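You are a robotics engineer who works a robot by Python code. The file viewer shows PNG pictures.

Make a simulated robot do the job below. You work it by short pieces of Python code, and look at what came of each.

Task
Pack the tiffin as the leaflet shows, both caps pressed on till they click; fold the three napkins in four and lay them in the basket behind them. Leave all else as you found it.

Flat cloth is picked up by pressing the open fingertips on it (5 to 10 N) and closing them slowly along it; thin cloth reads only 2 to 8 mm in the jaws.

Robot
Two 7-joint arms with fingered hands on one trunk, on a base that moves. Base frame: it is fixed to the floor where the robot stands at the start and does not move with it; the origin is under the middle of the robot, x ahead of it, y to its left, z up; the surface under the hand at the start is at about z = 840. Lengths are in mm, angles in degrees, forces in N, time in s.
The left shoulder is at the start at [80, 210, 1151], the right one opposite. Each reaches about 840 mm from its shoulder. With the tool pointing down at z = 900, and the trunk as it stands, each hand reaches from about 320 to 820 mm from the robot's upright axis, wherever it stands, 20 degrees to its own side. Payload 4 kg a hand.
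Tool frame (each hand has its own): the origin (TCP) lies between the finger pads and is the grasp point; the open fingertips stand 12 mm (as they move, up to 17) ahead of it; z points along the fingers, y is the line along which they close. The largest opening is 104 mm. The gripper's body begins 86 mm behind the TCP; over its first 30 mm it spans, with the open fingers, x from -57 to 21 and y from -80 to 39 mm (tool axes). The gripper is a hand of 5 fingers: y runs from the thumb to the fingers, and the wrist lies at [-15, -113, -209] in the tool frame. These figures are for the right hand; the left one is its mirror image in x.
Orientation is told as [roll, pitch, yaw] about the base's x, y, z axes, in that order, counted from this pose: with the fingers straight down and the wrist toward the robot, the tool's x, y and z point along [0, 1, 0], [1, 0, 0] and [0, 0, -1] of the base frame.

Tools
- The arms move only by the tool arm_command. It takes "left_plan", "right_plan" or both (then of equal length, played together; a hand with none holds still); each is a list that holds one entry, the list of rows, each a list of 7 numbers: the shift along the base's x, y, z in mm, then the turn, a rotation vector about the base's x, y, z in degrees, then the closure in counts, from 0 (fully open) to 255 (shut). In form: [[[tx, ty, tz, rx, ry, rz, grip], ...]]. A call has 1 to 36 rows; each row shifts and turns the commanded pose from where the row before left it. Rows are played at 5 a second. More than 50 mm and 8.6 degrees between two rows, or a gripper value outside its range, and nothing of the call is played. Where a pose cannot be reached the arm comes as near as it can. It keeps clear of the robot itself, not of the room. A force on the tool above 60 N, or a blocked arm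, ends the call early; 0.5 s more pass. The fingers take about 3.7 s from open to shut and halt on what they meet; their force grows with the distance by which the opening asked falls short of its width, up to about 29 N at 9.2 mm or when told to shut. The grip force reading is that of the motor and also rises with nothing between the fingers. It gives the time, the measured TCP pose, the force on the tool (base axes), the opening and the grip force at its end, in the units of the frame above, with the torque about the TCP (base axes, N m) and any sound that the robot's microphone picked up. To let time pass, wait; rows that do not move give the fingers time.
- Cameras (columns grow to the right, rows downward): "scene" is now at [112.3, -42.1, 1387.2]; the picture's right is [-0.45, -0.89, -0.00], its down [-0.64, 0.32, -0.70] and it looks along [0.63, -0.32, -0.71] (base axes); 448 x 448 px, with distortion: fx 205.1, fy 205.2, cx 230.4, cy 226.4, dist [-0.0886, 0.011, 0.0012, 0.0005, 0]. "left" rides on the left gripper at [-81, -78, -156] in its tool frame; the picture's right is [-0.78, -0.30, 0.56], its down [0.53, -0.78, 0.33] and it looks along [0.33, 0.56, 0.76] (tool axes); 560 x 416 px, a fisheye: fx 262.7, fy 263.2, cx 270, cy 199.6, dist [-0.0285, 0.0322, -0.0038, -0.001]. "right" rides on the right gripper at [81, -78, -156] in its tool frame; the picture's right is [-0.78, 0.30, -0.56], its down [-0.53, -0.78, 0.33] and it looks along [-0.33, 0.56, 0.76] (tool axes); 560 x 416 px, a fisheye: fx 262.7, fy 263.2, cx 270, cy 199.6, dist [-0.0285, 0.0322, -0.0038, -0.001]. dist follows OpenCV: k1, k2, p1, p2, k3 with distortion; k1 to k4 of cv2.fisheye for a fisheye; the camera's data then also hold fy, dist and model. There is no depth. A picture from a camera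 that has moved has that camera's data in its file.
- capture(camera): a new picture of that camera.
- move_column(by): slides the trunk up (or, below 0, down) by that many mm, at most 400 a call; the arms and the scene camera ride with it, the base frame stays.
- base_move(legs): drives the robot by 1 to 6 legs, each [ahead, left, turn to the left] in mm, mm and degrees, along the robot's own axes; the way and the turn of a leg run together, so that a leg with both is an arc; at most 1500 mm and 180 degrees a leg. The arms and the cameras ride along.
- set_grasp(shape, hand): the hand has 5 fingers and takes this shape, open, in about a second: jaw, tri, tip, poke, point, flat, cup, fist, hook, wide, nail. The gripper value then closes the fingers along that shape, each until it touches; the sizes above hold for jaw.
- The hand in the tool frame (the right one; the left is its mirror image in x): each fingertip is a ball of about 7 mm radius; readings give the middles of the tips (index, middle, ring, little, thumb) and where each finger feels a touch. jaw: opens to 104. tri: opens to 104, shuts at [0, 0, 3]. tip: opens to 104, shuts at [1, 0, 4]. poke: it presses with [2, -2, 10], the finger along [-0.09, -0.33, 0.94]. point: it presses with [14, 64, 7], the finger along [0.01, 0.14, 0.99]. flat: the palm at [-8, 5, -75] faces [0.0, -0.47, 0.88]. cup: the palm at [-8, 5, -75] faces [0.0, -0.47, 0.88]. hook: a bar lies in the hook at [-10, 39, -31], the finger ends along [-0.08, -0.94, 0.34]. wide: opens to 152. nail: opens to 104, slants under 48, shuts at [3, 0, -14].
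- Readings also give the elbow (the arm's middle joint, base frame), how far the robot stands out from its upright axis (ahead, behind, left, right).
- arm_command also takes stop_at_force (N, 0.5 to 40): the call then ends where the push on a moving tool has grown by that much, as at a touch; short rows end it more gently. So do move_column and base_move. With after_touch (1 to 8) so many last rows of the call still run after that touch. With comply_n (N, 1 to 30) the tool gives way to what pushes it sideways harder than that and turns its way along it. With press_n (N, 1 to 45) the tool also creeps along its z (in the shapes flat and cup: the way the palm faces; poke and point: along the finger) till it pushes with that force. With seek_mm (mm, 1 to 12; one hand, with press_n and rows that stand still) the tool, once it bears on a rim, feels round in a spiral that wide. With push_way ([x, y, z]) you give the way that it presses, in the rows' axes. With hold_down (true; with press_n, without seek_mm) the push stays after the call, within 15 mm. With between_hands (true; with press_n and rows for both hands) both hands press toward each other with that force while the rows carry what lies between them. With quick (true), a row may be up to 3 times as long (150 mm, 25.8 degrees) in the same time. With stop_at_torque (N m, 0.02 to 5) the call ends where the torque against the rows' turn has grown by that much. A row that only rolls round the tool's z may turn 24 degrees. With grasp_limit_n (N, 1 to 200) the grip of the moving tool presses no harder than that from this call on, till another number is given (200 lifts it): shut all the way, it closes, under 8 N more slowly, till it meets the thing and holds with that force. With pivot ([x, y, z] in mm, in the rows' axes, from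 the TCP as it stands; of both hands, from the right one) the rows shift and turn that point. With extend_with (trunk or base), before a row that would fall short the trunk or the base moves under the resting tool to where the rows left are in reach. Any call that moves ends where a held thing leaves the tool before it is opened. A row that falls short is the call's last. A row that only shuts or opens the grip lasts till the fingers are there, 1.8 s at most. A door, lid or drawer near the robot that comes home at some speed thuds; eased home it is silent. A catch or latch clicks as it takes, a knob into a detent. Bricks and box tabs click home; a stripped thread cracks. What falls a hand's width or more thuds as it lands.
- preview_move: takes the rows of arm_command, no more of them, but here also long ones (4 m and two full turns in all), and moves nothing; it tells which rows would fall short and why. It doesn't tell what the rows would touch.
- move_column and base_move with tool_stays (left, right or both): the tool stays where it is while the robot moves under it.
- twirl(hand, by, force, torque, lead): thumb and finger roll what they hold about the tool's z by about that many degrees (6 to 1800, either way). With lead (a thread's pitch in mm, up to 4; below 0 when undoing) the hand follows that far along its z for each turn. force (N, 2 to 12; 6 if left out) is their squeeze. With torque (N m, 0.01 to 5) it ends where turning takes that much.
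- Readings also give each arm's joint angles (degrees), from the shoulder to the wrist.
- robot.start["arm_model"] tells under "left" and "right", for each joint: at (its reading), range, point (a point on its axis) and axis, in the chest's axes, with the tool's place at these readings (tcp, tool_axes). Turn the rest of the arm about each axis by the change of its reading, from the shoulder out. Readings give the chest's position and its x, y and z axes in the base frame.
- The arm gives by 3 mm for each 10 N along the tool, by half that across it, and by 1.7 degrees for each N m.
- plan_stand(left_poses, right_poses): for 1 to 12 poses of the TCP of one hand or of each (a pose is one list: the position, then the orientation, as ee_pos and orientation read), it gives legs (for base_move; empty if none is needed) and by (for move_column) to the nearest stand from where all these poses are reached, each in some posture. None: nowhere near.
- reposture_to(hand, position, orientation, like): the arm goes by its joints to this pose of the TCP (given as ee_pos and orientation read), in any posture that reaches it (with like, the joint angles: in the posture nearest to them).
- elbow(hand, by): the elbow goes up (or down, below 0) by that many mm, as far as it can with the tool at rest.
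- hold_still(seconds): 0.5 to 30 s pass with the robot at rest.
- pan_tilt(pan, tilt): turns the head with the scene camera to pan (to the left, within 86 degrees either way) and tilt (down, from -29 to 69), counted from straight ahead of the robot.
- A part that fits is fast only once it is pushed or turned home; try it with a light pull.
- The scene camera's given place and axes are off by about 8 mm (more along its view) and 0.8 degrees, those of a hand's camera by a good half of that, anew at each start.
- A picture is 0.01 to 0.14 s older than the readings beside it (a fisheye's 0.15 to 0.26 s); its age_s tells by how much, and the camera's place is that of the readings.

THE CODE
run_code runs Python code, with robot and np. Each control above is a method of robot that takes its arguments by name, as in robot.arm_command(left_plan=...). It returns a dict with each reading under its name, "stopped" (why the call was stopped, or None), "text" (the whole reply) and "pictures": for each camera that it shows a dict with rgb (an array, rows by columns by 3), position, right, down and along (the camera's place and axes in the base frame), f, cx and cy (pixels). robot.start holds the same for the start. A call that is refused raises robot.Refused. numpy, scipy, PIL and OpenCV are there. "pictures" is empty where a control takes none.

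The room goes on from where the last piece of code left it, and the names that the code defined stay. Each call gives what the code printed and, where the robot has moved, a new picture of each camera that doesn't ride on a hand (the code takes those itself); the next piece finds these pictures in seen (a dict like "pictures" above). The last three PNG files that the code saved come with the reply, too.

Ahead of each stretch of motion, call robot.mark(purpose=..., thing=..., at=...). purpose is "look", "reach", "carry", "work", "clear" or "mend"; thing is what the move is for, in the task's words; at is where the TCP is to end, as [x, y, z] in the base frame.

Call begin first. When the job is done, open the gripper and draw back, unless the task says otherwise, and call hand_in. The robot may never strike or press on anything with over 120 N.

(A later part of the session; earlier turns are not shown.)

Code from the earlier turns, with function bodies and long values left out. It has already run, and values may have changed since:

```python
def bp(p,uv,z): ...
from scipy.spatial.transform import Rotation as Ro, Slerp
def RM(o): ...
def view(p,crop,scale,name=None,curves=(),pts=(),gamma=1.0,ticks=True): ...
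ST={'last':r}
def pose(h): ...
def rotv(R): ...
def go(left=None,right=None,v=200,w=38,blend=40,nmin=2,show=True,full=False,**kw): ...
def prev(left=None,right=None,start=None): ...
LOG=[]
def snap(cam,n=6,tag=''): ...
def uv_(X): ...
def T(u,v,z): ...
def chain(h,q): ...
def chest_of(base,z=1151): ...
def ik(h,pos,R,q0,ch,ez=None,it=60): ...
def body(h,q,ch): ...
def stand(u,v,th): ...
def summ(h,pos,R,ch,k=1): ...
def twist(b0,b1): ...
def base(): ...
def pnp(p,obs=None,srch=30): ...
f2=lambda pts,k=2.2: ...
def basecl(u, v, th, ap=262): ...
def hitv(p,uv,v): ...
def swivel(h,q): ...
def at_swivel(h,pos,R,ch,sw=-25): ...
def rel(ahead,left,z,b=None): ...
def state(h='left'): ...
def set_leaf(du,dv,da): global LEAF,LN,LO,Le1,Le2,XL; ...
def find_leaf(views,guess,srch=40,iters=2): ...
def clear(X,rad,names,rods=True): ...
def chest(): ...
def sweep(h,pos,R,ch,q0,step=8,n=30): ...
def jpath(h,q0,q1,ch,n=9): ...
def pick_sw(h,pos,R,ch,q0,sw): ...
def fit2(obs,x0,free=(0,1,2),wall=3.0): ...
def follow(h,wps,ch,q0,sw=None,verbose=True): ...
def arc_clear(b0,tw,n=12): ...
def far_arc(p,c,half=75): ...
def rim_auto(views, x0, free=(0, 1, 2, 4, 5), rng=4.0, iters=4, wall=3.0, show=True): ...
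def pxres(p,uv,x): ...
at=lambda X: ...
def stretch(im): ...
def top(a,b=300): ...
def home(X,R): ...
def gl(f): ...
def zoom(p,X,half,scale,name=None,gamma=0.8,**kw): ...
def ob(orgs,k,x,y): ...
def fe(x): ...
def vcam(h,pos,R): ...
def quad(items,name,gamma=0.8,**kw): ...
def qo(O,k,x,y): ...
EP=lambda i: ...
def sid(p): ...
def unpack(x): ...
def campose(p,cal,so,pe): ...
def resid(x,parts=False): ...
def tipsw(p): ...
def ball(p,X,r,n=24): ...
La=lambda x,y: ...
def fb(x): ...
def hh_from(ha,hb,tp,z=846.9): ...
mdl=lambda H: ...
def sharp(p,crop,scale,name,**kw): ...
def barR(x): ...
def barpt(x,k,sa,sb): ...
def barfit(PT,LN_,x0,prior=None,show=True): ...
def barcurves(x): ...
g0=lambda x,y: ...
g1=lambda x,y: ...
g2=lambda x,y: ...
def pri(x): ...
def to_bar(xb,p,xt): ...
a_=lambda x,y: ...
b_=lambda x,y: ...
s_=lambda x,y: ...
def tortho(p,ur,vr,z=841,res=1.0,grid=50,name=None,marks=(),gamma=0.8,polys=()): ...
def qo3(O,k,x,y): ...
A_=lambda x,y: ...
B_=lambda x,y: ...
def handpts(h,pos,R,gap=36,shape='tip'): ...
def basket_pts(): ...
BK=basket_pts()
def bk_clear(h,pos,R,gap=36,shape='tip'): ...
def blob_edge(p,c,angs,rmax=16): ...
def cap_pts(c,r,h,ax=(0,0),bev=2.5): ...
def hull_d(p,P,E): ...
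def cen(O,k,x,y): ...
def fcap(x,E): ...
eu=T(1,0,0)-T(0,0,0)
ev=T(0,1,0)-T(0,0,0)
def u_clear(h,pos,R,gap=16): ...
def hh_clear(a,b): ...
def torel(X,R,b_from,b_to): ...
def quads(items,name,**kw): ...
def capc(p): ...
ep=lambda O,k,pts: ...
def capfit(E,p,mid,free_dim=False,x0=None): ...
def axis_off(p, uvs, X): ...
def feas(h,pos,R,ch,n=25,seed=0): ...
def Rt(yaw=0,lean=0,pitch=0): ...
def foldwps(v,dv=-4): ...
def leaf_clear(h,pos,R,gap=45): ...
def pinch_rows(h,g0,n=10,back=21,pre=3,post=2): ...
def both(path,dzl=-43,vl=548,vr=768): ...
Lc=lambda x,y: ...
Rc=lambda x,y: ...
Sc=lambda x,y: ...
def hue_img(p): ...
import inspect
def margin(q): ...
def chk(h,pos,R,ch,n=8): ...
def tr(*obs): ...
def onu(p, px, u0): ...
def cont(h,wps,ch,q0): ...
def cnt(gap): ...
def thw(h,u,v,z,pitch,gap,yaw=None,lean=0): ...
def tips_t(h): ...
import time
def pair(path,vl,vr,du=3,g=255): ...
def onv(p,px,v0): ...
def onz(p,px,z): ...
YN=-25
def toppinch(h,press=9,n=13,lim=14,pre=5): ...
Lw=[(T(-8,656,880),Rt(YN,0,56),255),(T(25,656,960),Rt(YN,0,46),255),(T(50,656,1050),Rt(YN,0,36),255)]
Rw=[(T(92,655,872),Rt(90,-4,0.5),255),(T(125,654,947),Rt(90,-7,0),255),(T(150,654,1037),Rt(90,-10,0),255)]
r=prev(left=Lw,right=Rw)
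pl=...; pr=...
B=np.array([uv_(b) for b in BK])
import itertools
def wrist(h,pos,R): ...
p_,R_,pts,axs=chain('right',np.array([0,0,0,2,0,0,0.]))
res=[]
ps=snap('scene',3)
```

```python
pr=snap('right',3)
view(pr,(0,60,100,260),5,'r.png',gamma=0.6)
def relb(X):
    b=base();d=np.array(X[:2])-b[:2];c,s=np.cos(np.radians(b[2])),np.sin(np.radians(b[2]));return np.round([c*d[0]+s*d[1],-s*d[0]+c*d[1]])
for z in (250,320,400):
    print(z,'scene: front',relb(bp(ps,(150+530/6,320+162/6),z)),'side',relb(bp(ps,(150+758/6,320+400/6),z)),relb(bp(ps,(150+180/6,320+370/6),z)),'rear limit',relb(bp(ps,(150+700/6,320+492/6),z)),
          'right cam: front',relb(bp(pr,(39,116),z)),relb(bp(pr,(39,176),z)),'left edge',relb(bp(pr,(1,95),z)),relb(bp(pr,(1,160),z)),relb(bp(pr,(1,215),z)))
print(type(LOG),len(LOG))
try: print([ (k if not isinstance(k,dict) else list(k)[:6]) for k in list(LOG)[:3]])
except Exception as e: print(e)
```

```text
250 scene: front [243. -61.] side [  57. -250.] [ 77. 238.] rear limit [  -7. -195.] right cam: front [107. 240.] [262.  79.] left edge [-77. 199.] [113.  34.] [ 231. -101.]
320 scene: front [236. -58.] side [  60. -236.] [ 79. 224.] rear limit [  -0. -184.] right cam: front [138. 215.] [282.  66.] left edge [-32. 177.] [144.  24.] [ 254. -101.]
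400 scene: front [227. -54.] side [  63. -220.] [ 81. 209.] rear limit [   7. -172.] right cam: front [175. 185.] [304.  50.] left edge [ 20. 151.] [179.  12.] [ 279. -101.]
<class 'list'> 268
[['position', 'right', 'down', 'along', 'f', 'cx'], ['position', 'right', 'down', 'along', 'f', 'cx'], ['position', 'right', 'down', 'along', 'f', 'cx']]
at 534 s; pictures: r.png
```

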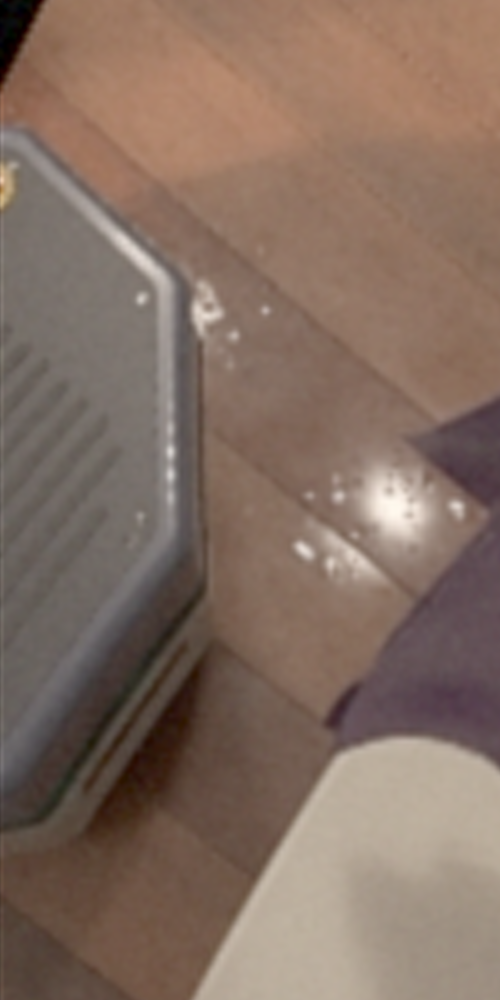

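```python
def path_check(h,wps,ch,q0,step=25):
    q=np.array(q0,float);out=[]
    for (A,RA),(B,RB) in zip(wps[:-1],wps[1:]):
        n=max(2,int(np.linalg.norm(B-A)/step)+1);rv=Ro.from_matrix(RB@RA.T).as_rotvec();mx=0
        for t in np.linspace(0,1,n)[1:]:
            q,e=ik(h,A+(B-A)*t,Ro.from_rotvec(rv*t).as_matrix()@RA,q,ch,None,60);mx=max(mx,e)
        p_,Rq,pts,axs=chain(h,q);el=ch[0]+ch[1]@pts[3]
        out.append((round(mx,1),round(margin(q)),np.round(uv_(el)).astype(int).tolist()))
    return out
qL=ST['last']['left_joint angles'];qR=ST['last']['right_joint angles']
for bu,bv,th in ((-100,700,3),(-90,700,5),(-120,700,8)):
    ch=chest_of(stand(bu,bv,th),1278)
    Lp=[(T(bu+530,bv+23,1100),Rt(-30,0,28)),(T(517,650,1010),Rt(-35,0,22)),(T(517,740,985),Rt(-35,0,20)),(T(517,850,882),Rt(-35,-12,20))]
    Rp=[(T(bu+630,bv+23,1108),Rt(82,-12,6)),(T(616,650,1018),Rt(76,-15,10)),(T(616,740,993),Rt(76,-15,10)),(T(616,850,884),Rt(72,-15,8))]
    print(bu,bv,th);print(path_check('left',Lp,ch,qL));print(path_check('right',Rp,ch,qR))
print([hh_clear(a,b) for a,b in zip(Lp,Rp)],[bk_clear('left',*a,20,'tip') for a in Lp],[bk_clear('right',*a,20,'tip') for a in Rp])
```

```text
-100 700 3
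[(np.float64(217.2), 2, [27, 754, 1135]), (np.float64(189.8), 2, [28, 760, 1145]), (np.float64(197.8), 2, [24, 739, 1108])]
[(np.float64(0.0), 11, [270, 893, 1267]), (np.float64(0.0), 19, [266, 959, 1261]), (np.float64(83.4), 2, [251, 960, 1183])]
-90 700 5
[(np.float64(210.1), 2, [34, 752, 1123]), (np.float64(181.1), 2, [36, 760, 1136]), (np.float64(179.6), 2, [32, 738, 1101])]
[(np.float64(0.0), 13, [273, 899, 1269]), (np.float64(0.0), 21, [269, 964, 1263]), (np.float64(42.3), 2, [254, 960, 1183])]
-120 700 8
[(np.float64(266.7), 2, [1, 759, 1123]), (np.float64(238.4), 2, [2, 767, 1138]), (np.float64(238.0), 2, [0, 744, 1100])]
[(np.float64(221.8), 2, [221, 850, 1239]), (np.float64(204.3), 2, [228, 901, 1231]), (np.float64(262.5), 2, [213, 928, 1174])]
[44, 31, 28, 22] [162, 92, 73, 19] [184, 98, 77, 19]
at 534 s; pictures: none, as the robot has not moved
```

```python
def P6(pos,R): return [*map(float,pos),*map(float,ori_of(R))] if 'ori_of' in globals() else None
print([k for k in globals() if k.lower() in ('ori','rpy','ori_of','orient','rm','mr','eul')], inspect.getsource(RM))
for bu,bv,th,z in ((-100,700,3,1278),(-100,700,3,1200),(-80,700,3,1278),(-130,700,5,1200)):
    ch=chest_of(stand(bu,bv,th),z)
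    print(bu,bv,th,z,[chk('left',*a,ch,8) for a in Lp[1:]],[chk('right',*a,ch,8) for a in Rp[1:]])
ch=chest_of(stand(-100,700,3),1230)
for h,a in (('left',Lp[1]),('left',Lp[-1]),('right',Rp[1]),('right',Rp[-1])):
    s=feas(h,*a,ch,12); print(h,[np.round(q).astype(int).tolist() for q in s[::3]])
```

```text
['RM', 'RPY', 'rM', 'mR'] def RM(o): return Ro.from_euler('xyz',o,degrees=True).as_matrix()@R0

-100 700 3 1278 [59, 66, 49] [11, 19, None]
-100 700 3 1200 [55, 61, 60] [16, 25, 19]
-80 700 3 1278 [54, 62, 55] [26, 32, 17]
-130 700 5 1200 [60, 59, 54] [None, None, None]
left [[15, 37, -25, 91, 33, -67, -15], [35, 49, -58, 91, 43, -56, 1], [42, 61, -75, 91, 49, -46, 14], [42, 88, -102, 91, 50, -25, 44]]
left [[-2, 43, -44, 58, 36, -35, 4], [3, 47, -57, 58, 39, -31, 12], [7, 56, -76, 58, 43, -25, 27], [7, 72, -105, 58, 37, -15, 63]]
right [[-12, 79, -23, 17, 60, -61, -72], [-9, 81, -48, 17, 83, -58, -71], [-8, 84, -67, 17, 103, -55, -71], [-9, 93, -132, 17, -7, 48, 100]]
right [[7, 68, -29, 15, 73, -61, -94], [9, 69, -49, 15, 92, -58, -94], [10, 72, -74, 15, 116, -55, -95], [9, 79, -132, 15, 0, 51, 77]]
at 534 s; pictures: none, as the robot has not moved
```

```python
Lw=[(T(90,625,1104),Rt(-33,-4,26),255)]
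Rw=[(T(189,625,1112),Rt(80,-15,8),255)]
r=prev(left=Lw,right=Rw); print(hh_clear(Lw[0][:2],Rw[0][:2]))
if r['text'].startswith('every row'):
    robot.mark(purpose='carry',thing='purple napkin to the basket',at=list(map(float,T(512,850,882))))
    go(left=Lw,right=Rw,v=90,full=True)
    tw=twist(base(),stand(-92,695,4)); print(tw)
    pl=snap('left',1); pr=snap('right',1)
    view(pl,(0,0,560,416),2,'l.png',gamma=0.8); view(pr,(0,0,560,416),2,'r.png',gamma=0.8)
```

```text
left hand would fall short: row 1 (row 1: joint 1, 2 at its end (1 is at the shoulder); short by 38.0 mm and 8.0 degrees; another posture of the arm reaches the last pose; with extend_with the robot looks for a place from which the rows are in reach)
left fingertips at the last pose, as now bent (base frame): [[416.0, -533.0, 1102.0], [428.0, -523.0, 1101.0], [418.0, -482.0, 1158.0], [426.0, -472.0, 1162.0], [416.0, -521.0, 1097.0]]
right fingertips at the last pose, as now bent (base frame): [[514.0, -534.0, 1108.0], [529.0, -542.0, 1113.0], [517.0, -564.0, 1180.0], [525.0, -570.0, 1188.0], [513.0, -550.0, 1110.0]]
34
at 534 s; pictures: scene
```

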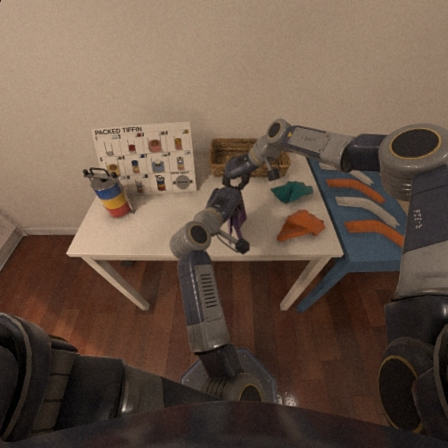

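```python
ch=chest();pL,RL=pose('left')
ss=sweep('left',pL,RL,ch,ST['last']['left_joint angles'],14,22)
for q in ss:
    p_,Rq,pts,axs=chain('left',q);print(np.round(q).astype(int),round(swivel('left',q)),np.round(uv_(ch[0]+ch[1]@pts[3])),round(margin(q)))
print(ST['last']['left_elbow'],uv_(ST['last']['left_elbow']))
```

```text
[ 94 -61 -81 108   7 -52 -75] -160 [-405.  691. 1135.] 5
[ 93 -53 -86 108   7 -51 -65] -150 [-411.  667. 1099.] 13
[ 93 -45 -92 108   6 -50 -55] -141 [-413.  639. 1066.] 14
[ 94 -38 -98 108   5 -49 -45] -131 [-411.  608. 1039.] 13
[  96  -31 -105  108    4  -49  -35] -123 [-406.  577. 1018.] 11
[ 100  -25 -113  108    3  -48  -27] -115 [-399.  547. 1003.] 7
[ 105  -21 -121  108    2  -48  -22] -110 [-393.  527.  995.] 2
[-76.0, -422.0, 1066.0] [-415.7  639.7 1066. ]
at 534 s; pictures: none, as the robot has not moved
```

```python
Lw=[(T(-12,675,1016),Rt(YN,0,40),255)]
Rw=[(T(87,675,1022),Rt(90,-8,-4),255)]
Lw2=[(T(-12,600,985),Rt(YN,0,42),255),(T(-12,480,862),Rt(YN,0,52),255)]
Rw2=[(T(87,600,990),Rt(90,-8,-8),255),(T(87,480,866),Rt(90,-8,-20),255)]
r=prev(left=Lw+Lw2,right=Rw+Rw2); print([hh_clear(a[:2],b[:2]) for a,b in zip(Lw+Lw2,Rw+Rw2)])
if r['text'].startswith('every row'):
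    robot.mark(purpose='work',thing='fold the purple napkin in four',at=list(map(float,Lw2[-1][0])))
    go(left=Lw,right=Rw,v=70,full=True); time.sleep(1.5)
    pl=snap('left',1); pr=snap('right',1); ps=snap('scene',2)
    view(pl,(0,0,560,416),2,'l.png',gamma=0.8); view(pr,(0,0,560,416),2,'r.png',gamma=0.8); view(ps,(165,150,305,300),6,'s.png',gamma=0.8)
```

```text
right hand would fall short: row 3 (row 3: joint 4 at its end (1 is at the shoulder); short by 7.0 mm and 1.0 degrees; the last pose is in reach with the trunk moved by -50.0 mm; with extend_with the robot looks for a place from which the rows are in reach)
left fingertips at the last pose, as now bent (base frame): [[352.0, -369.0, 861.0], [362.0, -357.0, 862.0], [326.0, -307.0, 898.0], [331.0, -295.0, 901.0], [353.0, -359.0, 853.0]]
right fingertips at the last pose, as now bent (base frame): [[445.0, -373.0, 857.0], [461.0, -377.0, 861.0], [470.0, -368.0, 931.0], [481.0, -370.0, 938.0], [448.0, -387.0, 866.0]]
[57, 59, 66]
at 534 s; pictures: scene
```

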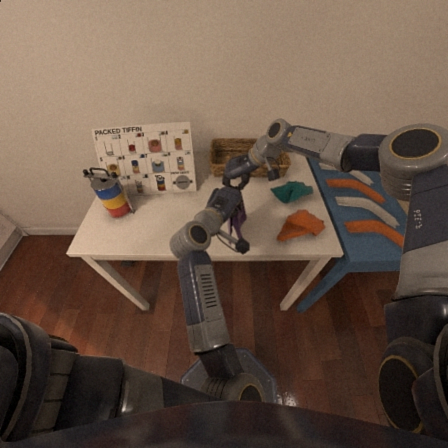

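```python
Lw=[(T(-12,718,1016),Rt(YN,0,40),255)]
Rw=[(T(87,718,1022),Rt(90,-8,-4),255)]
Lw2=[(T(-12,640,985),Rt(YN,0,42),255),(T(-12,520,862),Rt(YN,0,52),255)]
Rw2=[(T(87,640,990),Rt(90,-8,-8),255),(T(87,520,866),Rt(90,-10,-16),255)]
r=prev(left=Lw+Lw2,right=Rw+Rw2); print([hh_clear(a[:2],b[:2]) for a,b in zip(Lw+Lw2,Rw+Rw2)])
if r['text'].startswith('every row'):
    robot.mark(purpose='work',thing='fold the purple napkin in four',at=list(map(float,Lw2[-1][0])))
    go(left=Lw,right=Rw,v=70,full=True); time.sleep(1.5)
    pl=snap('left',1); pr=snap('right',1); ps=snap('scene',2)
    view(pl,(0,0,560,416),2,'l.png',gamma=0.8); view(pr,(0,0,560,416),2,'r.png',gamma=0.8); view(ps,(185,150,325,300),6,'s.png',gamma=0.8)
```

```text
every row is in reach
left fingertips at the last pose, as now bent (base frame): [[343.0, -408.0, 861.0], [353.0, -396.0, 862.0], [317.0, -346.0, 898.0], [322.0, -334.0, 901.0], [343.0, -398.0, 853.0]]
right fingertips at the last pose, as now bent (base frame): [[436.0, -411.0, 858.0], [452.0, -415.0, 862.0], [457.0, -411.0, 933.0], [468.0, -413.0, 940.0], [438.0, -426.0, 866.0]]
[57, 59, 64]
  > left joints allow a turn about the tool's z of: [80.0, 0.0]
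  > right joints allow a turn about the tool's z of: [10.0, -210.0]
left pos [298.4, -591.4, 1016.5] ori [0.1, -39.8, -38.4] F [0.2, 4.0, 1.0] T [-0.12, 0.25, -0.3] gap 0.0 gf 13.9
   tips [[-6.4, 2.6, 4.0], [8.2, 3.3, 4.1], [25.2, -5.3, -65.3], [36.4, -4.6, -69.7], [0.9, -8.8, 4.4]] 
    q [61.9, -26.9, -86.4, 108.5, -10.7, -29.1, -17.2] elbow [-121.0, -307.0, 1012.0]
right pos [395.1, -615.0, 1021.7] ori [-8.0, 3.9, 76.8] F [0.4, 1.7, 0.4] T [-0.22, 0.11, 0.05] gap 6.3 gf 13.6
   tips [[8.0, 11.0, 3.7], [-9.1, 10.3, 3.1], [-24.8, -5.1, -65.1], [-36.6, -6.2, -69.9], [2.1, -4.1, 1.7]] 
    q [23.7, 105.5, -124.5, 67.6, -26.8, 46.3, 100.4] elbow [106.0, -812.0, 1370.0]
t 536.9 base [-136.7, -401.0, -13.3] chest [-138.5, -405.6, 1278.6]
at 538 s; pictures: scene, l.png, r.png, s.png
```

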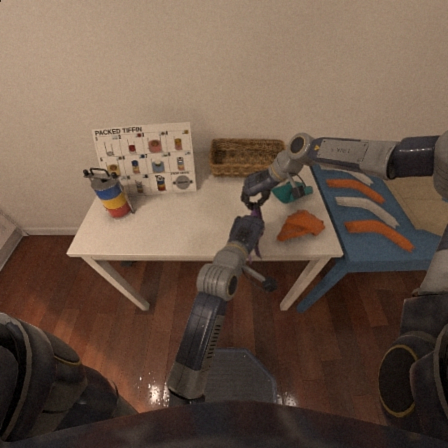

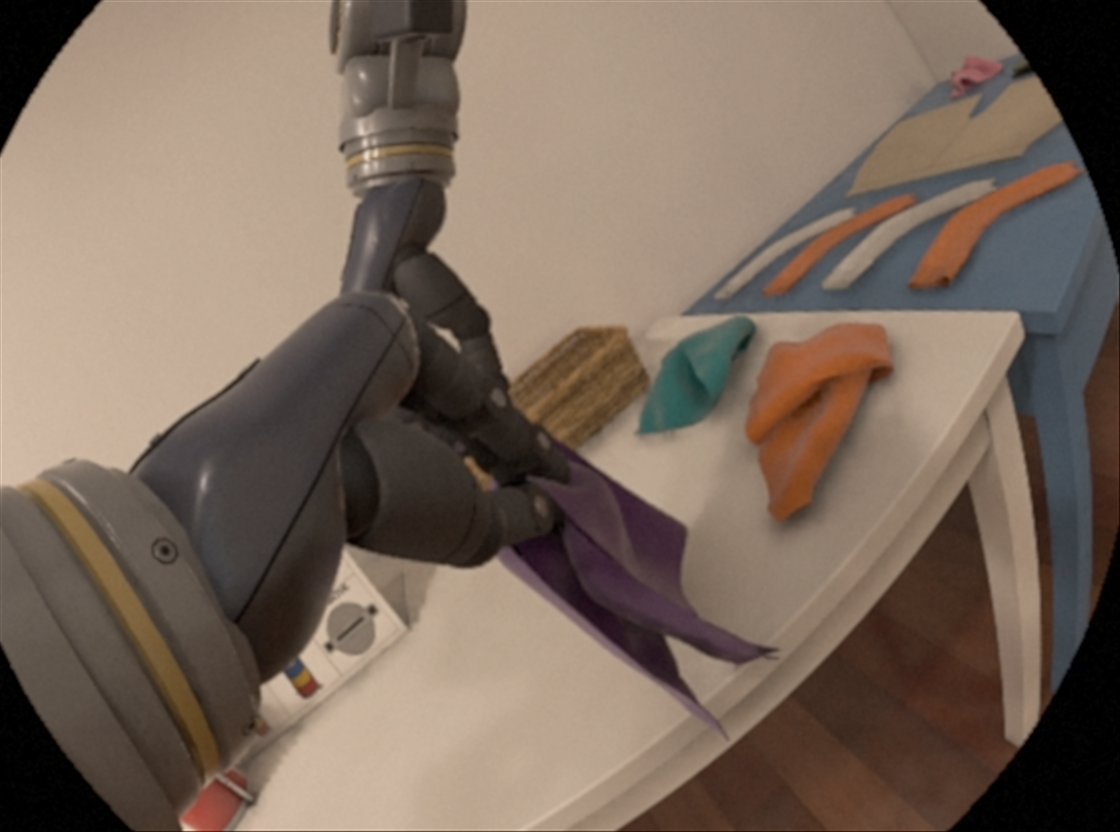

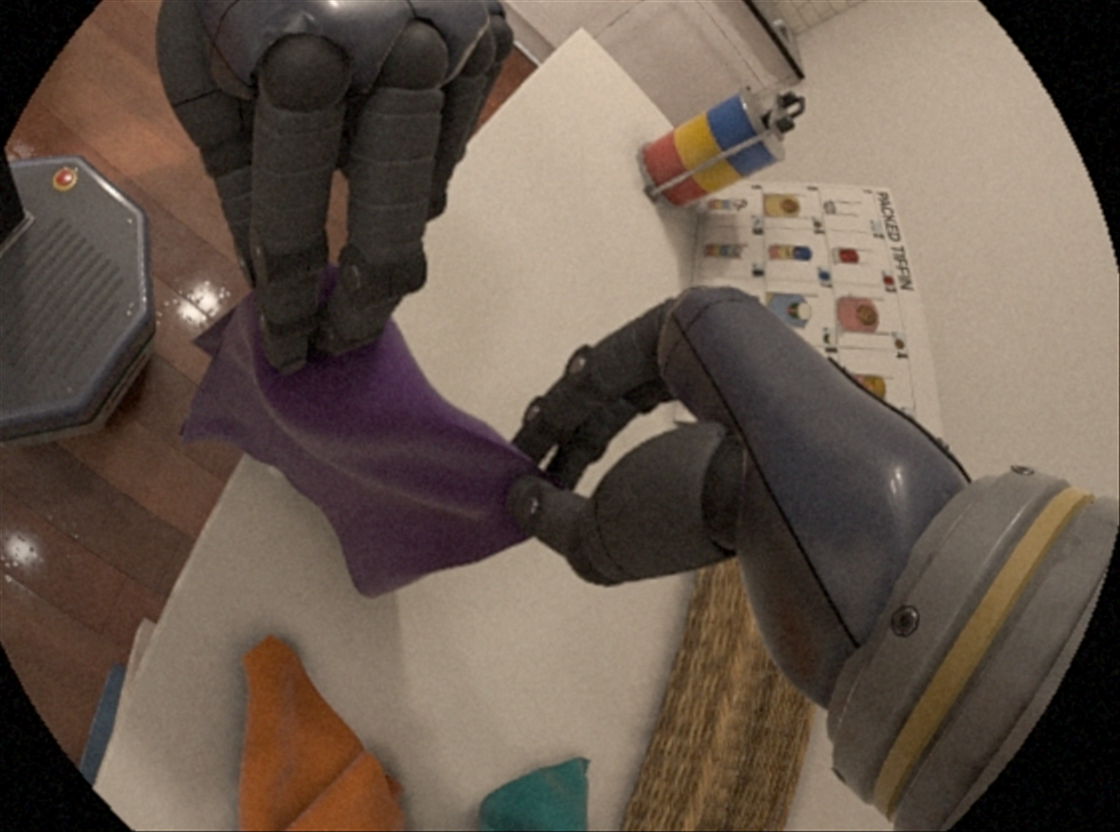

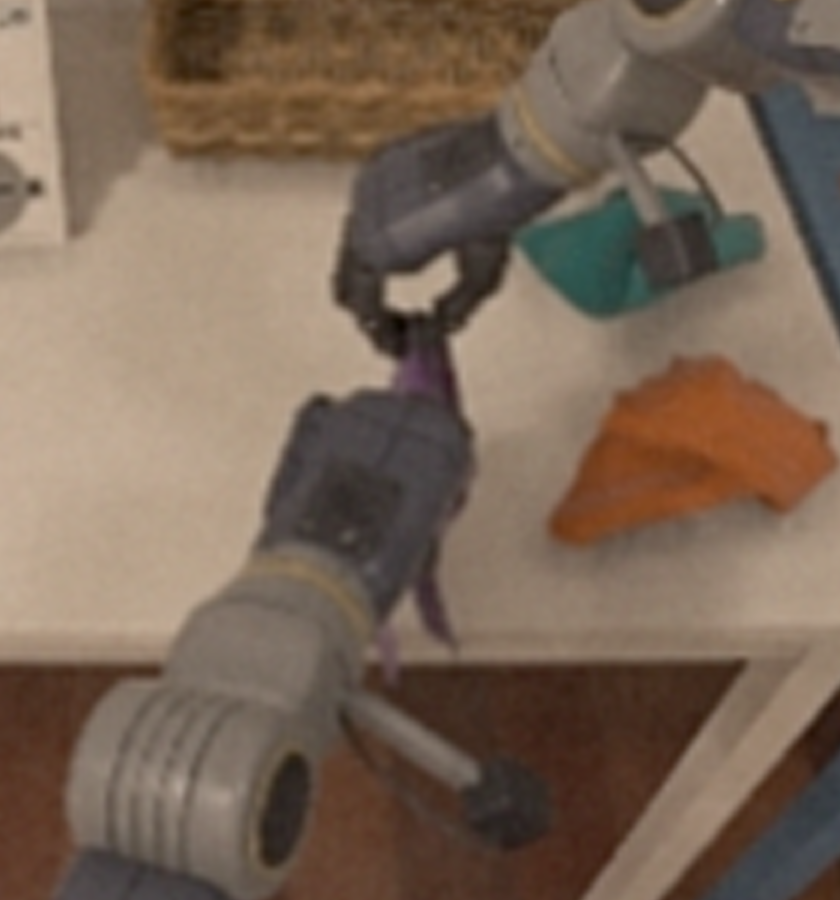

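```python
print('R near',tr((pl,(778/2,652/2)),(pr,(182/2,438/2))))
print('L near',tr((pl,(727/2,739/2)),(pr,(192/2,343/2))))
print('R far',tr((pl,(687/2,528/2)),(pr,(370/2,597/2))))
print('R mid',tr((pl,(684/2,590/2)),(pr,(322/2,510/2))))
print('column foot',relb(bp(pr,(16,108),210)),relb(bp(pr,(1,123),210)))
view(pl,(230,210,410,390),5,'l.png',gamma=0.6)
```

```text
R near (array([-30.9, 750.2, 875.5]), [array([-0.9,  0.5]), array([-0.6,  0.6])])
L near (array([-55.2, 706.7, 882.6]), [array([-0.9,  0.4]), array([-0.5,  0.5])])
R far (array([106.6, 771.2, 874.3]), [array([-1. ,  0.5]), array([-0.9,  1. ])])
R mid (array([ 57.4, 739.8, 874.5]), [array([-0.9,  0.4]), array([-0.7,  0.7])])
column foot [-96.  99.] [-99.  20.]
at 538 s; pictures: l.png
```

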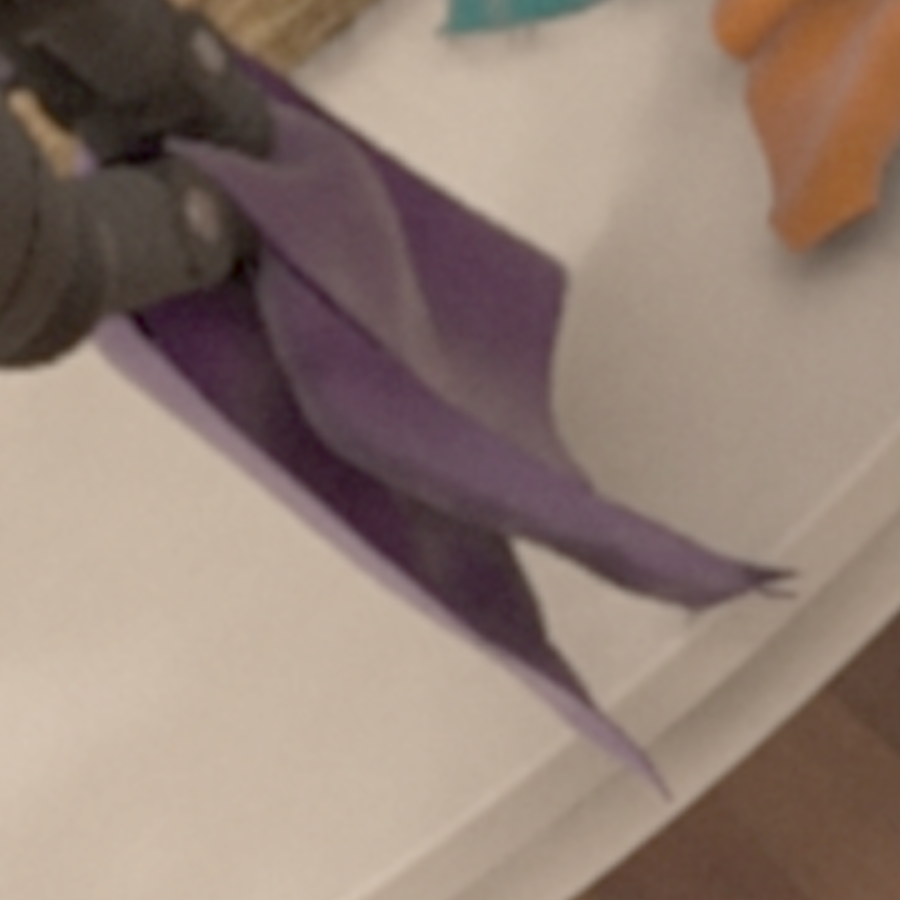

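```python
def RU(a): return Ro.from_rotvec(np.radians(a)*np.r_[eu[:2],0]).as_matrix()
Lw=[(T(-6,692,984),Rt(YN,0,40),255),(T(-4,632,970),RU(-5)@Rt(YN,0,42),255),(T(-4,570,918),RU(-12)@Rt(YN,0,47),255),(T(-4,520,866),RU(-20)@Rt(YN,0,52),255)]
Rw=[(T(94,692,990),Rt(90,-8,-5),255),(T(96,632,975),Rt(90,-8,-8),255),(T(96,570,920),Rt(90,-9,-12),255),(T(96,526,866),Rt(90,-10,-17),255)]
r=prev(left=Lw,right=Rw); print([hh_clear(a[:2],b[:2]) for a,b in zip(Lw,Rw)])
if r['text'].startswith('every row'):
    go(left=Lw,right=Rw,v=70,blend=20,full=True)
    pl=snap('left',2); pr=snap('right',2); ps=snap('scene',2)
    view(pl,(0,0,560,416),2,'l.png',gamma=0.8); view(pr,(0,0,560,416),2,'r.png',gamma=0.8); view(ps,(150,180,290,300),7,'s.png',gamma=0.8)
```

```text
every row is in reach
left fingertips at the last pose, as now bent (base frame): [[351.0, -410.0, 868.0], [361.0, -399.0, 864.0], [328.0, -339.0, 884.0], [332.0, -327.0, 882.0], [350.0, -403.0, 856.0]]
right fingertips at the last pose, as now bent (base frame): [[444.0, -419.0, 858.0], [460.0, -423.0, 862.0], [465.0, -418.0, 933.0], [476.0, -419.0, 940.0], [446.0, -433.0, 866.0]]
[58, 60, 64, 60]
  > left joints allow a turn about the tool's z of: [120.0, -50.0]
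  > right joints allow a turn about the tool's z of: [20.0, -10.0]
left pos [351.8, -401.0, 865.9] ori [-33.7, -55.8, -10.8] F [-0.3, 4.6, 2.3] T [0.31, 0.33, -0.33] gap 0.0 gf 14.1
   tips [[-6.4, 2.6, 4.0], [8.2, 3.3, 4.1], [25.2, -5.3, -65.3], [36.4, -4.6, -69.7], [0.9, -8.8, 4.4]] 
    q [17.8, -12.1, -7.1, 74.0, 130.3, -48.2, -120.4] elbow [-97.0, -222.0, 989.0]
right pos [448.4, -429.7, 866.0] ori [-10.3, 17.0, 76.1] F [0.4, 0.9, 0.4] T [-0.32, 0.08, 0.23] gap 6.2 gf 14.3
   tips [[8.2, 10.1, 4.1], [-8.6, 9.1, 3.3], [-24.8, -5.1, -65.1], [-36.6, -6.2, -69.9], [2.1, -4.1, 1.7]] 
    q [-18.6, 79.1, -124.6, 26.3, -50.2, 45.9, 120.7] elbow [185.0, -616.0, 1233.0]
t 543.0 base [-136.7, -401.0, -13.3] chest [-138.2, -403.6, 1278.4]
at 543 s; pictures: scene, l.png, r.png, s.png
```

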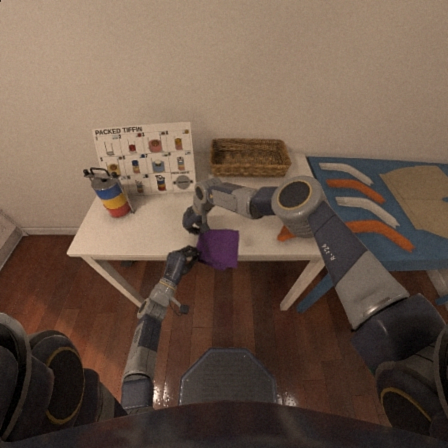

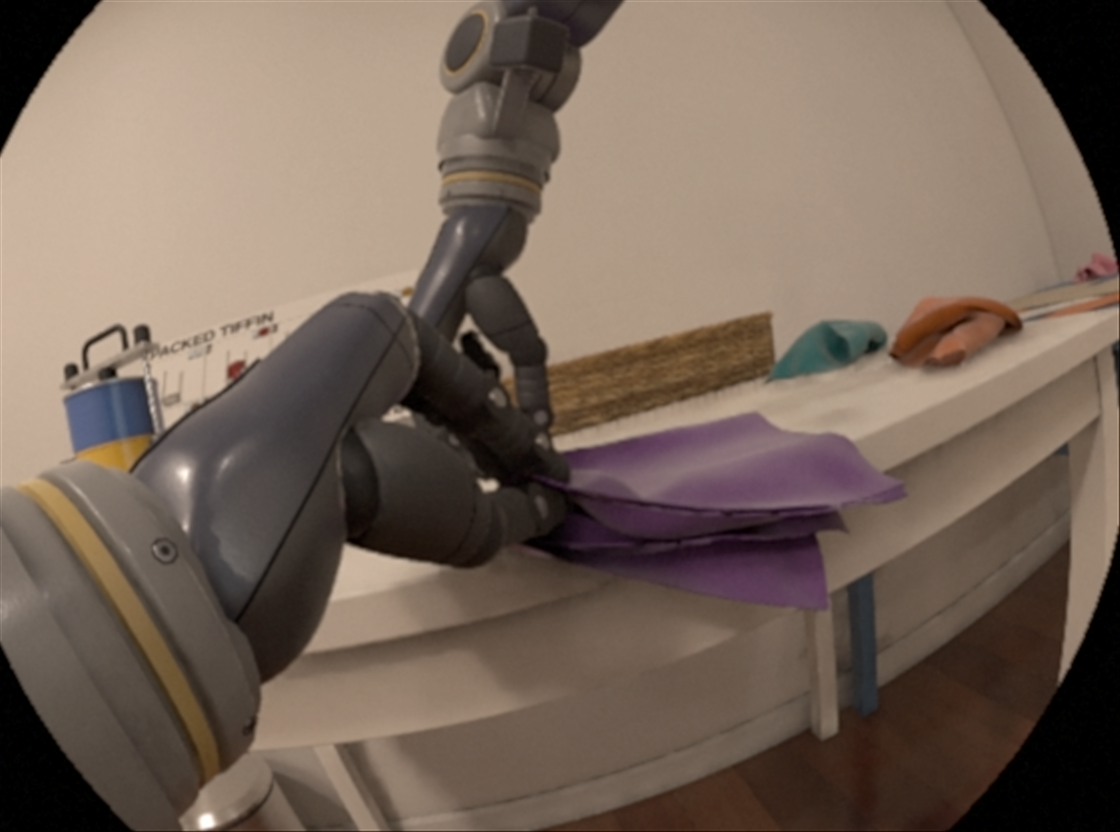

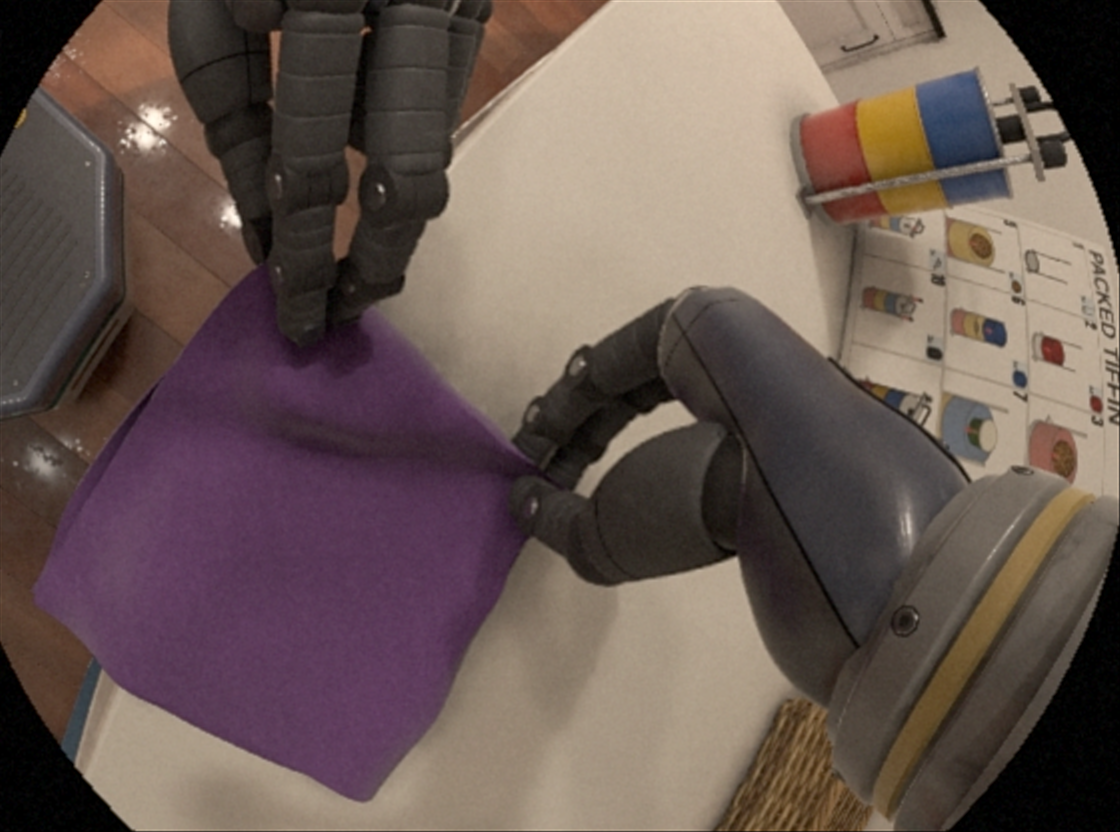

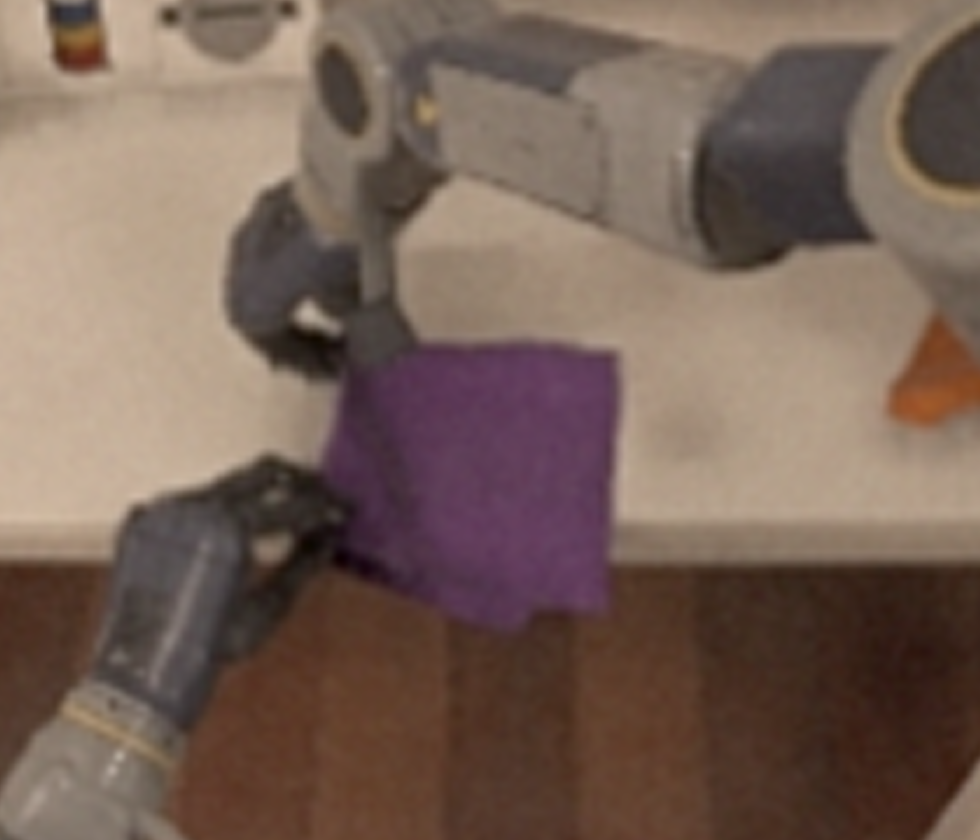

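```python
ps=snap('scene',6); pl=snap('left',4); pr=snap('right',4)
print('low corner',tr((pl,(826/2,609/2)),(ps,(150+520/7,180+630/7))))
print('top corner',tr((pl,(906/2,497/2)),(ps,(150+607/7,180+612/7))),tr((pl,(906/2,497/2)),(pr,(33/2,597/2))))
print('2nd',[onz(pl,(848/2,533/2),z) for z in (820,825,830,835)],[onu(pl,(848/2,533/2),u) for u in (-20,-30,-40,-50)])
print('far corner',tr((pl,(757/2,411/2)),(pr,(368/2,802/2))))
view(pl,(240,190,480,320),4.5,'l.png',gamma=0.6); view(pr,(0,120,290,416),3.2,'r.png',gamma=0.6); view(ps,(185,220,250,280),14,'s.png',gamma=0.6)
print(uv_(pl['position']),uv_(pr['position']))
```

```text
low corner (array([-29.2, 618.4, 784.4]), [array([-1. , -0.2]), array([0.2, 0.2])])
top corner (array([-34. , 664.6, 817.8]), [array([-0.8, -0.2]), array([0.1, 0.2])]) (array([-36.6, 664.3, 818.8]), [array([ 0.9, -0.8]), array([ 1. , -0.7])])
2nd [array([-44.6, 623.5, 820. ]), array([-54.5, 616.2, 825. ]), array([-64.5, 609. , 830. ]), array([-74.4, 601.7, 835. ])] [array([-20. , 641.3, 807.7]), array([-30. , 634. , 812.7]), array([-40. , 626.8, 817.7]), array([-50. , 619.5, 822.7])]
far corner (array([110.8, 675.1, 850.4]), [array([-1.7,  1. ]), array([-2. ,  2.2])])
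[-197.2  512.5  896.6] [ -10.8  557.5 1019.2]
at 543 s; pictures: l.png, r.png, s.png
```

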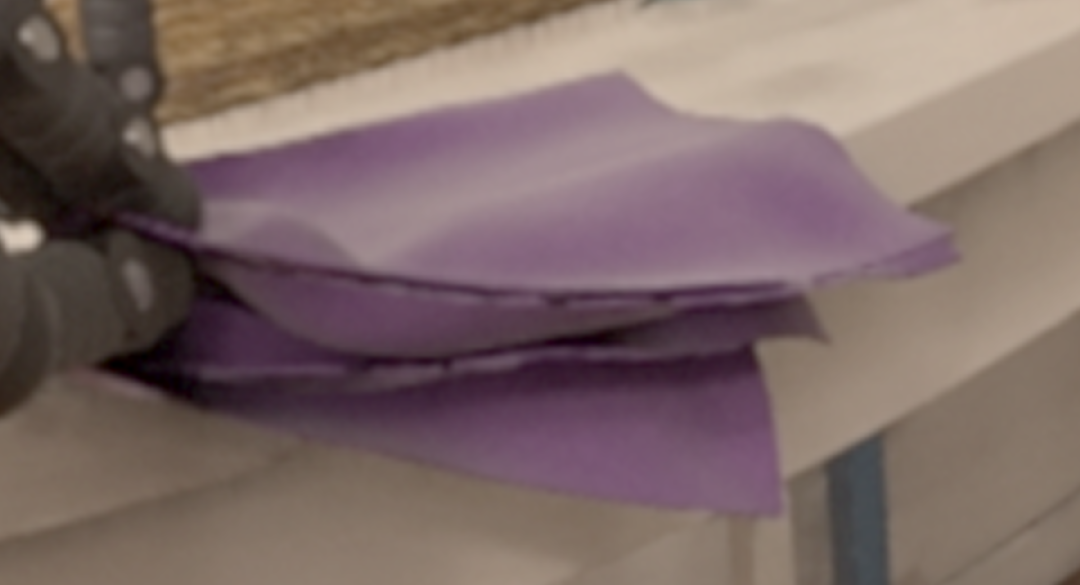

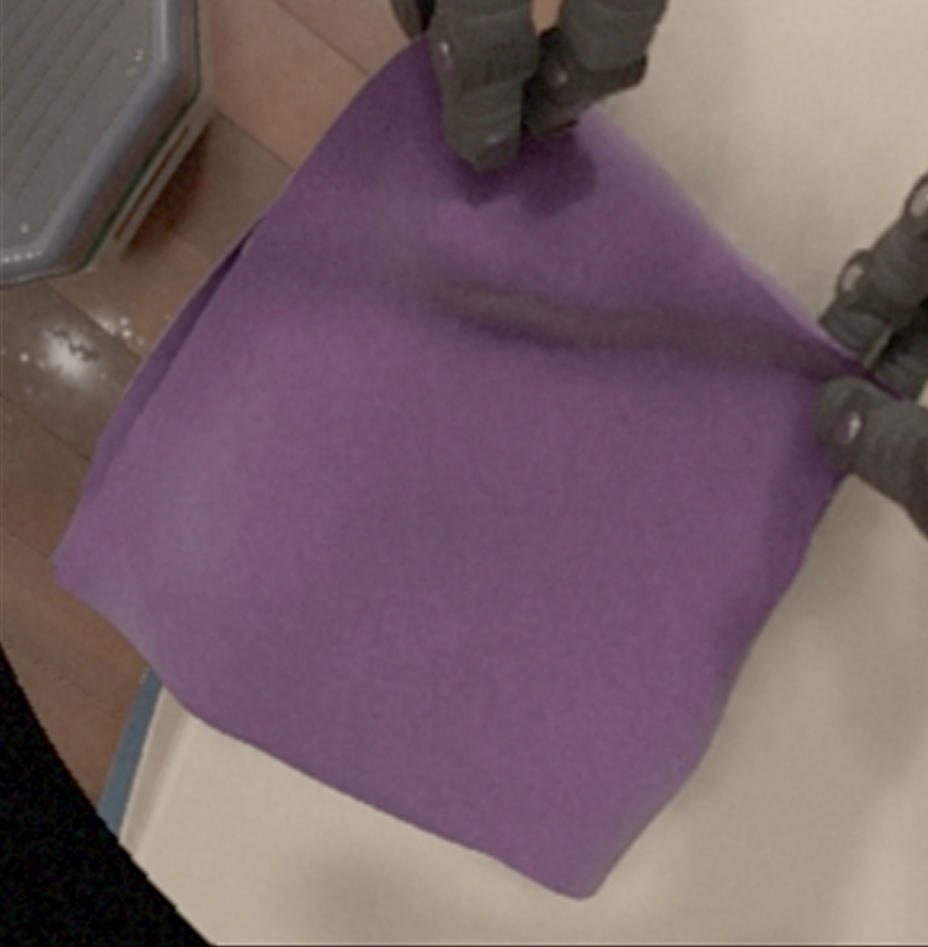

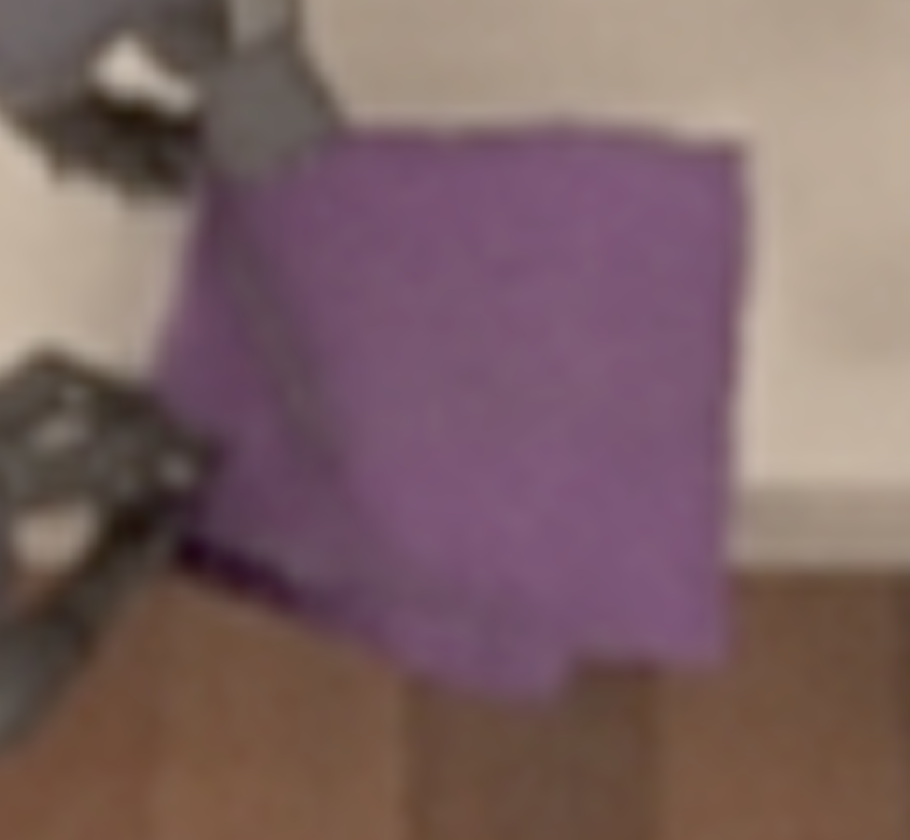

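```python
def RZ(a): return Ro.from_rotvec([0,0,np.radians(a)]).as_matrix()
def axes(R): return np.round([[R[:,k]@np.r_[eu[:2],0],R[:,k]@np.r_[ev[:2],0],R[2,k]] for k in (1,2)],2).tolist()
for yaw,pit,ro in ((-25,52,-60),(-25,52,-85),(-45,60,-60),(-45,60,-85),(-10,60,-85),(-35,70,-80)):
    R=RU(ro)@Rt(yaw,0,pit)
    rows=[[*map(float,b[0]-a[0]),*map(float,rotv(b[1]@a[1].T)),255] for a,b in [(pose('left'),(T(-4,530,895),R)),((T(-4,530,895),R),(T(-4,495,868),R))]]
    print(yaw,pit,ro,axes(R),robot.preview_move(left_plan=[rows])['text'].split('\n')[0][:170])
```

```text
-25 52 -60 [[0.56, -0.55, 0.62], [0.71, 0.7, -0.02]] every row is in reach
-25 52 -85 [[0.56, -0.76, 0.33], [0.71, 0.64, 0.28]] every row is in reach
-45 60 -60 [[0.35, -0.57, 0.74], [0.61, 0.74, 0.28]] left hand would fall short: row 2 (row 2: joint 4 at its end (1 is at the shoulder); short by 21.0 mm and 0.0 degrees; the last pose is in reach with the trunk moved by -
-45 60 -85 [[0.35, -0.83, 0.43], [0.61, 0.55, 0.57]] left hand would fall short: row 1, 2 (row 1: joint 4 at its end (1 is at the shoulder); short by 2.0 mm and 9.0 degrees; the last pose is in reach with the trunk moved by
-10 60 -85 [[0.49, -0.86, 0.16], [0.85, 0.51, 0.11]] every row is in reach
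-35 70 -80 [[0.28, -0.89, 0.36], [0.77, 0.43, 0.47]] left hand would fall short: row 1, 2 (row 1: joint 1 at its end (1 is at the shoulder); short by 10.0 mm and 22.0 degrees; the last pose is in reach with the trunk moved
at 543 s; pictures: scene
```

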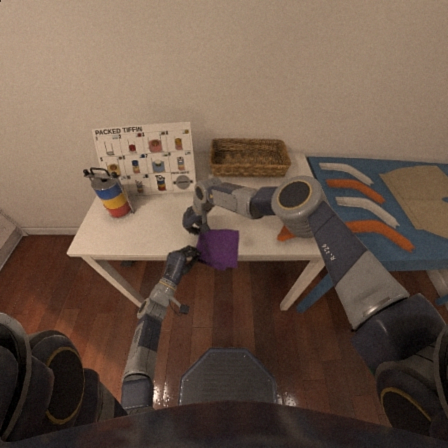

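```python
Lw=[(T(-4,536,900),RU(-55)@Rt(YN,0,52),255),(T(-3,528,898),RU(-85)@Rt(YN,0,52),255),(T(-2,500,866),RU(-85)@Rt(YN,0,52),255)]
Rw=[(T(96,538,890),Rt(90,-12,-17),255),(T(97,532,888),Rt(90,-14,-18),255),(T(98,513,865),Rt(90,-17,-20),255)]
r=prev(left=Lw,right=Rw); print([hh_clear(a[:2],b[:2]) for a,b in zip(Lw,Rw)])
X,rr=handpts('left',*Lw[-1][:2],14,'tip');U=np.array([uv_(x) for x in X]);m=U[:,0]+rr>2;print('lowest over table',(U[m,2]-rr[m]).min())
if r['text'].startswith('every row'):
    go(left=Lw,right=Rw,v=50,w=30,blend=10,full=True)
    pl=snap('left',2); pr=snap('right',2); ps=snap('scene',4)
    view(pl,(0,0,560,416),2,'l.png',gamma=0.7); view(pr,(0,0,560,416),2,'r.png',gamma=0.7); view(ps,(175,215,250,285),13,'s.png',gamma=0.6)
```

```text
every row is in reach
left fingertips at the last pose, as now bent (base frame): [[360.0, -384.0, 874.0], [367.0, -384.0, 861.0], [331.0, -335.0, 823.0], [333.0, -331.0, 811.0], [355.0, -391.0, 863.0]]
right fingertips at the last pose, as now bent (base frame): [[448.0, -409.0, 856.0], [464.0, -412.0, 862.0], [462.0, -400.0, 932.0], [473.0, -401.0, 940.0], [451.0, -422.0, 865.0]]
[52, 52, 50]
lowest over table 860.9028569575358
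  > left joints allow a turn about the tool's z of: [0.0, 0.0]
  > right joints allow a turn about the tool's z of: [10.0, -10.0]
left pos [358.4, -383.4, 865.9] ori [-107.0, -18.8, 40.5] F [-1.8, 3.3, 2.0] T [0.34, 0.62, 0.0] gap 0.0 gf 13.8
   tips [[-6.4, 2.6, 4.0], [8.2, 3.3, 4.1], [25.2, -5.3, -65.3], [36.4, -4.6, -69.7], [0.9, -8.8, 4.4]] 
    q [105.9, -9.8, -86.4, 37.4, 154.6, -77.3, -89.5] elbow [-33.0, -271.0, 984.0]
right pos [453.7, -418.3, 865.3] ori [-16.9, 20.2, 76.7] F [0.4, 0.7, 1.4] T [-0.45, 0.13, 0.33] gap 6.2 gf 13.8
   tips [[8.2, 10.1, 4.1], [-8.6, 9.1, 3.3], [-24.8, -5.1, -65.1], [-36.6, -6.2, -69.9], [2.1, -4.1, 1.7]] 
    q [-20.8, 79.6, -125.5, 29.0, -59.7, 41.9, 126.6] elbow [185.0, -604.0, 1236.0]
t 547.6 base [-136.7, -401.0, -13.3] chest [-138.0, -403.7, 1278.9]
at 548 s; pictures: scene, l.png, r.png, s.png
```

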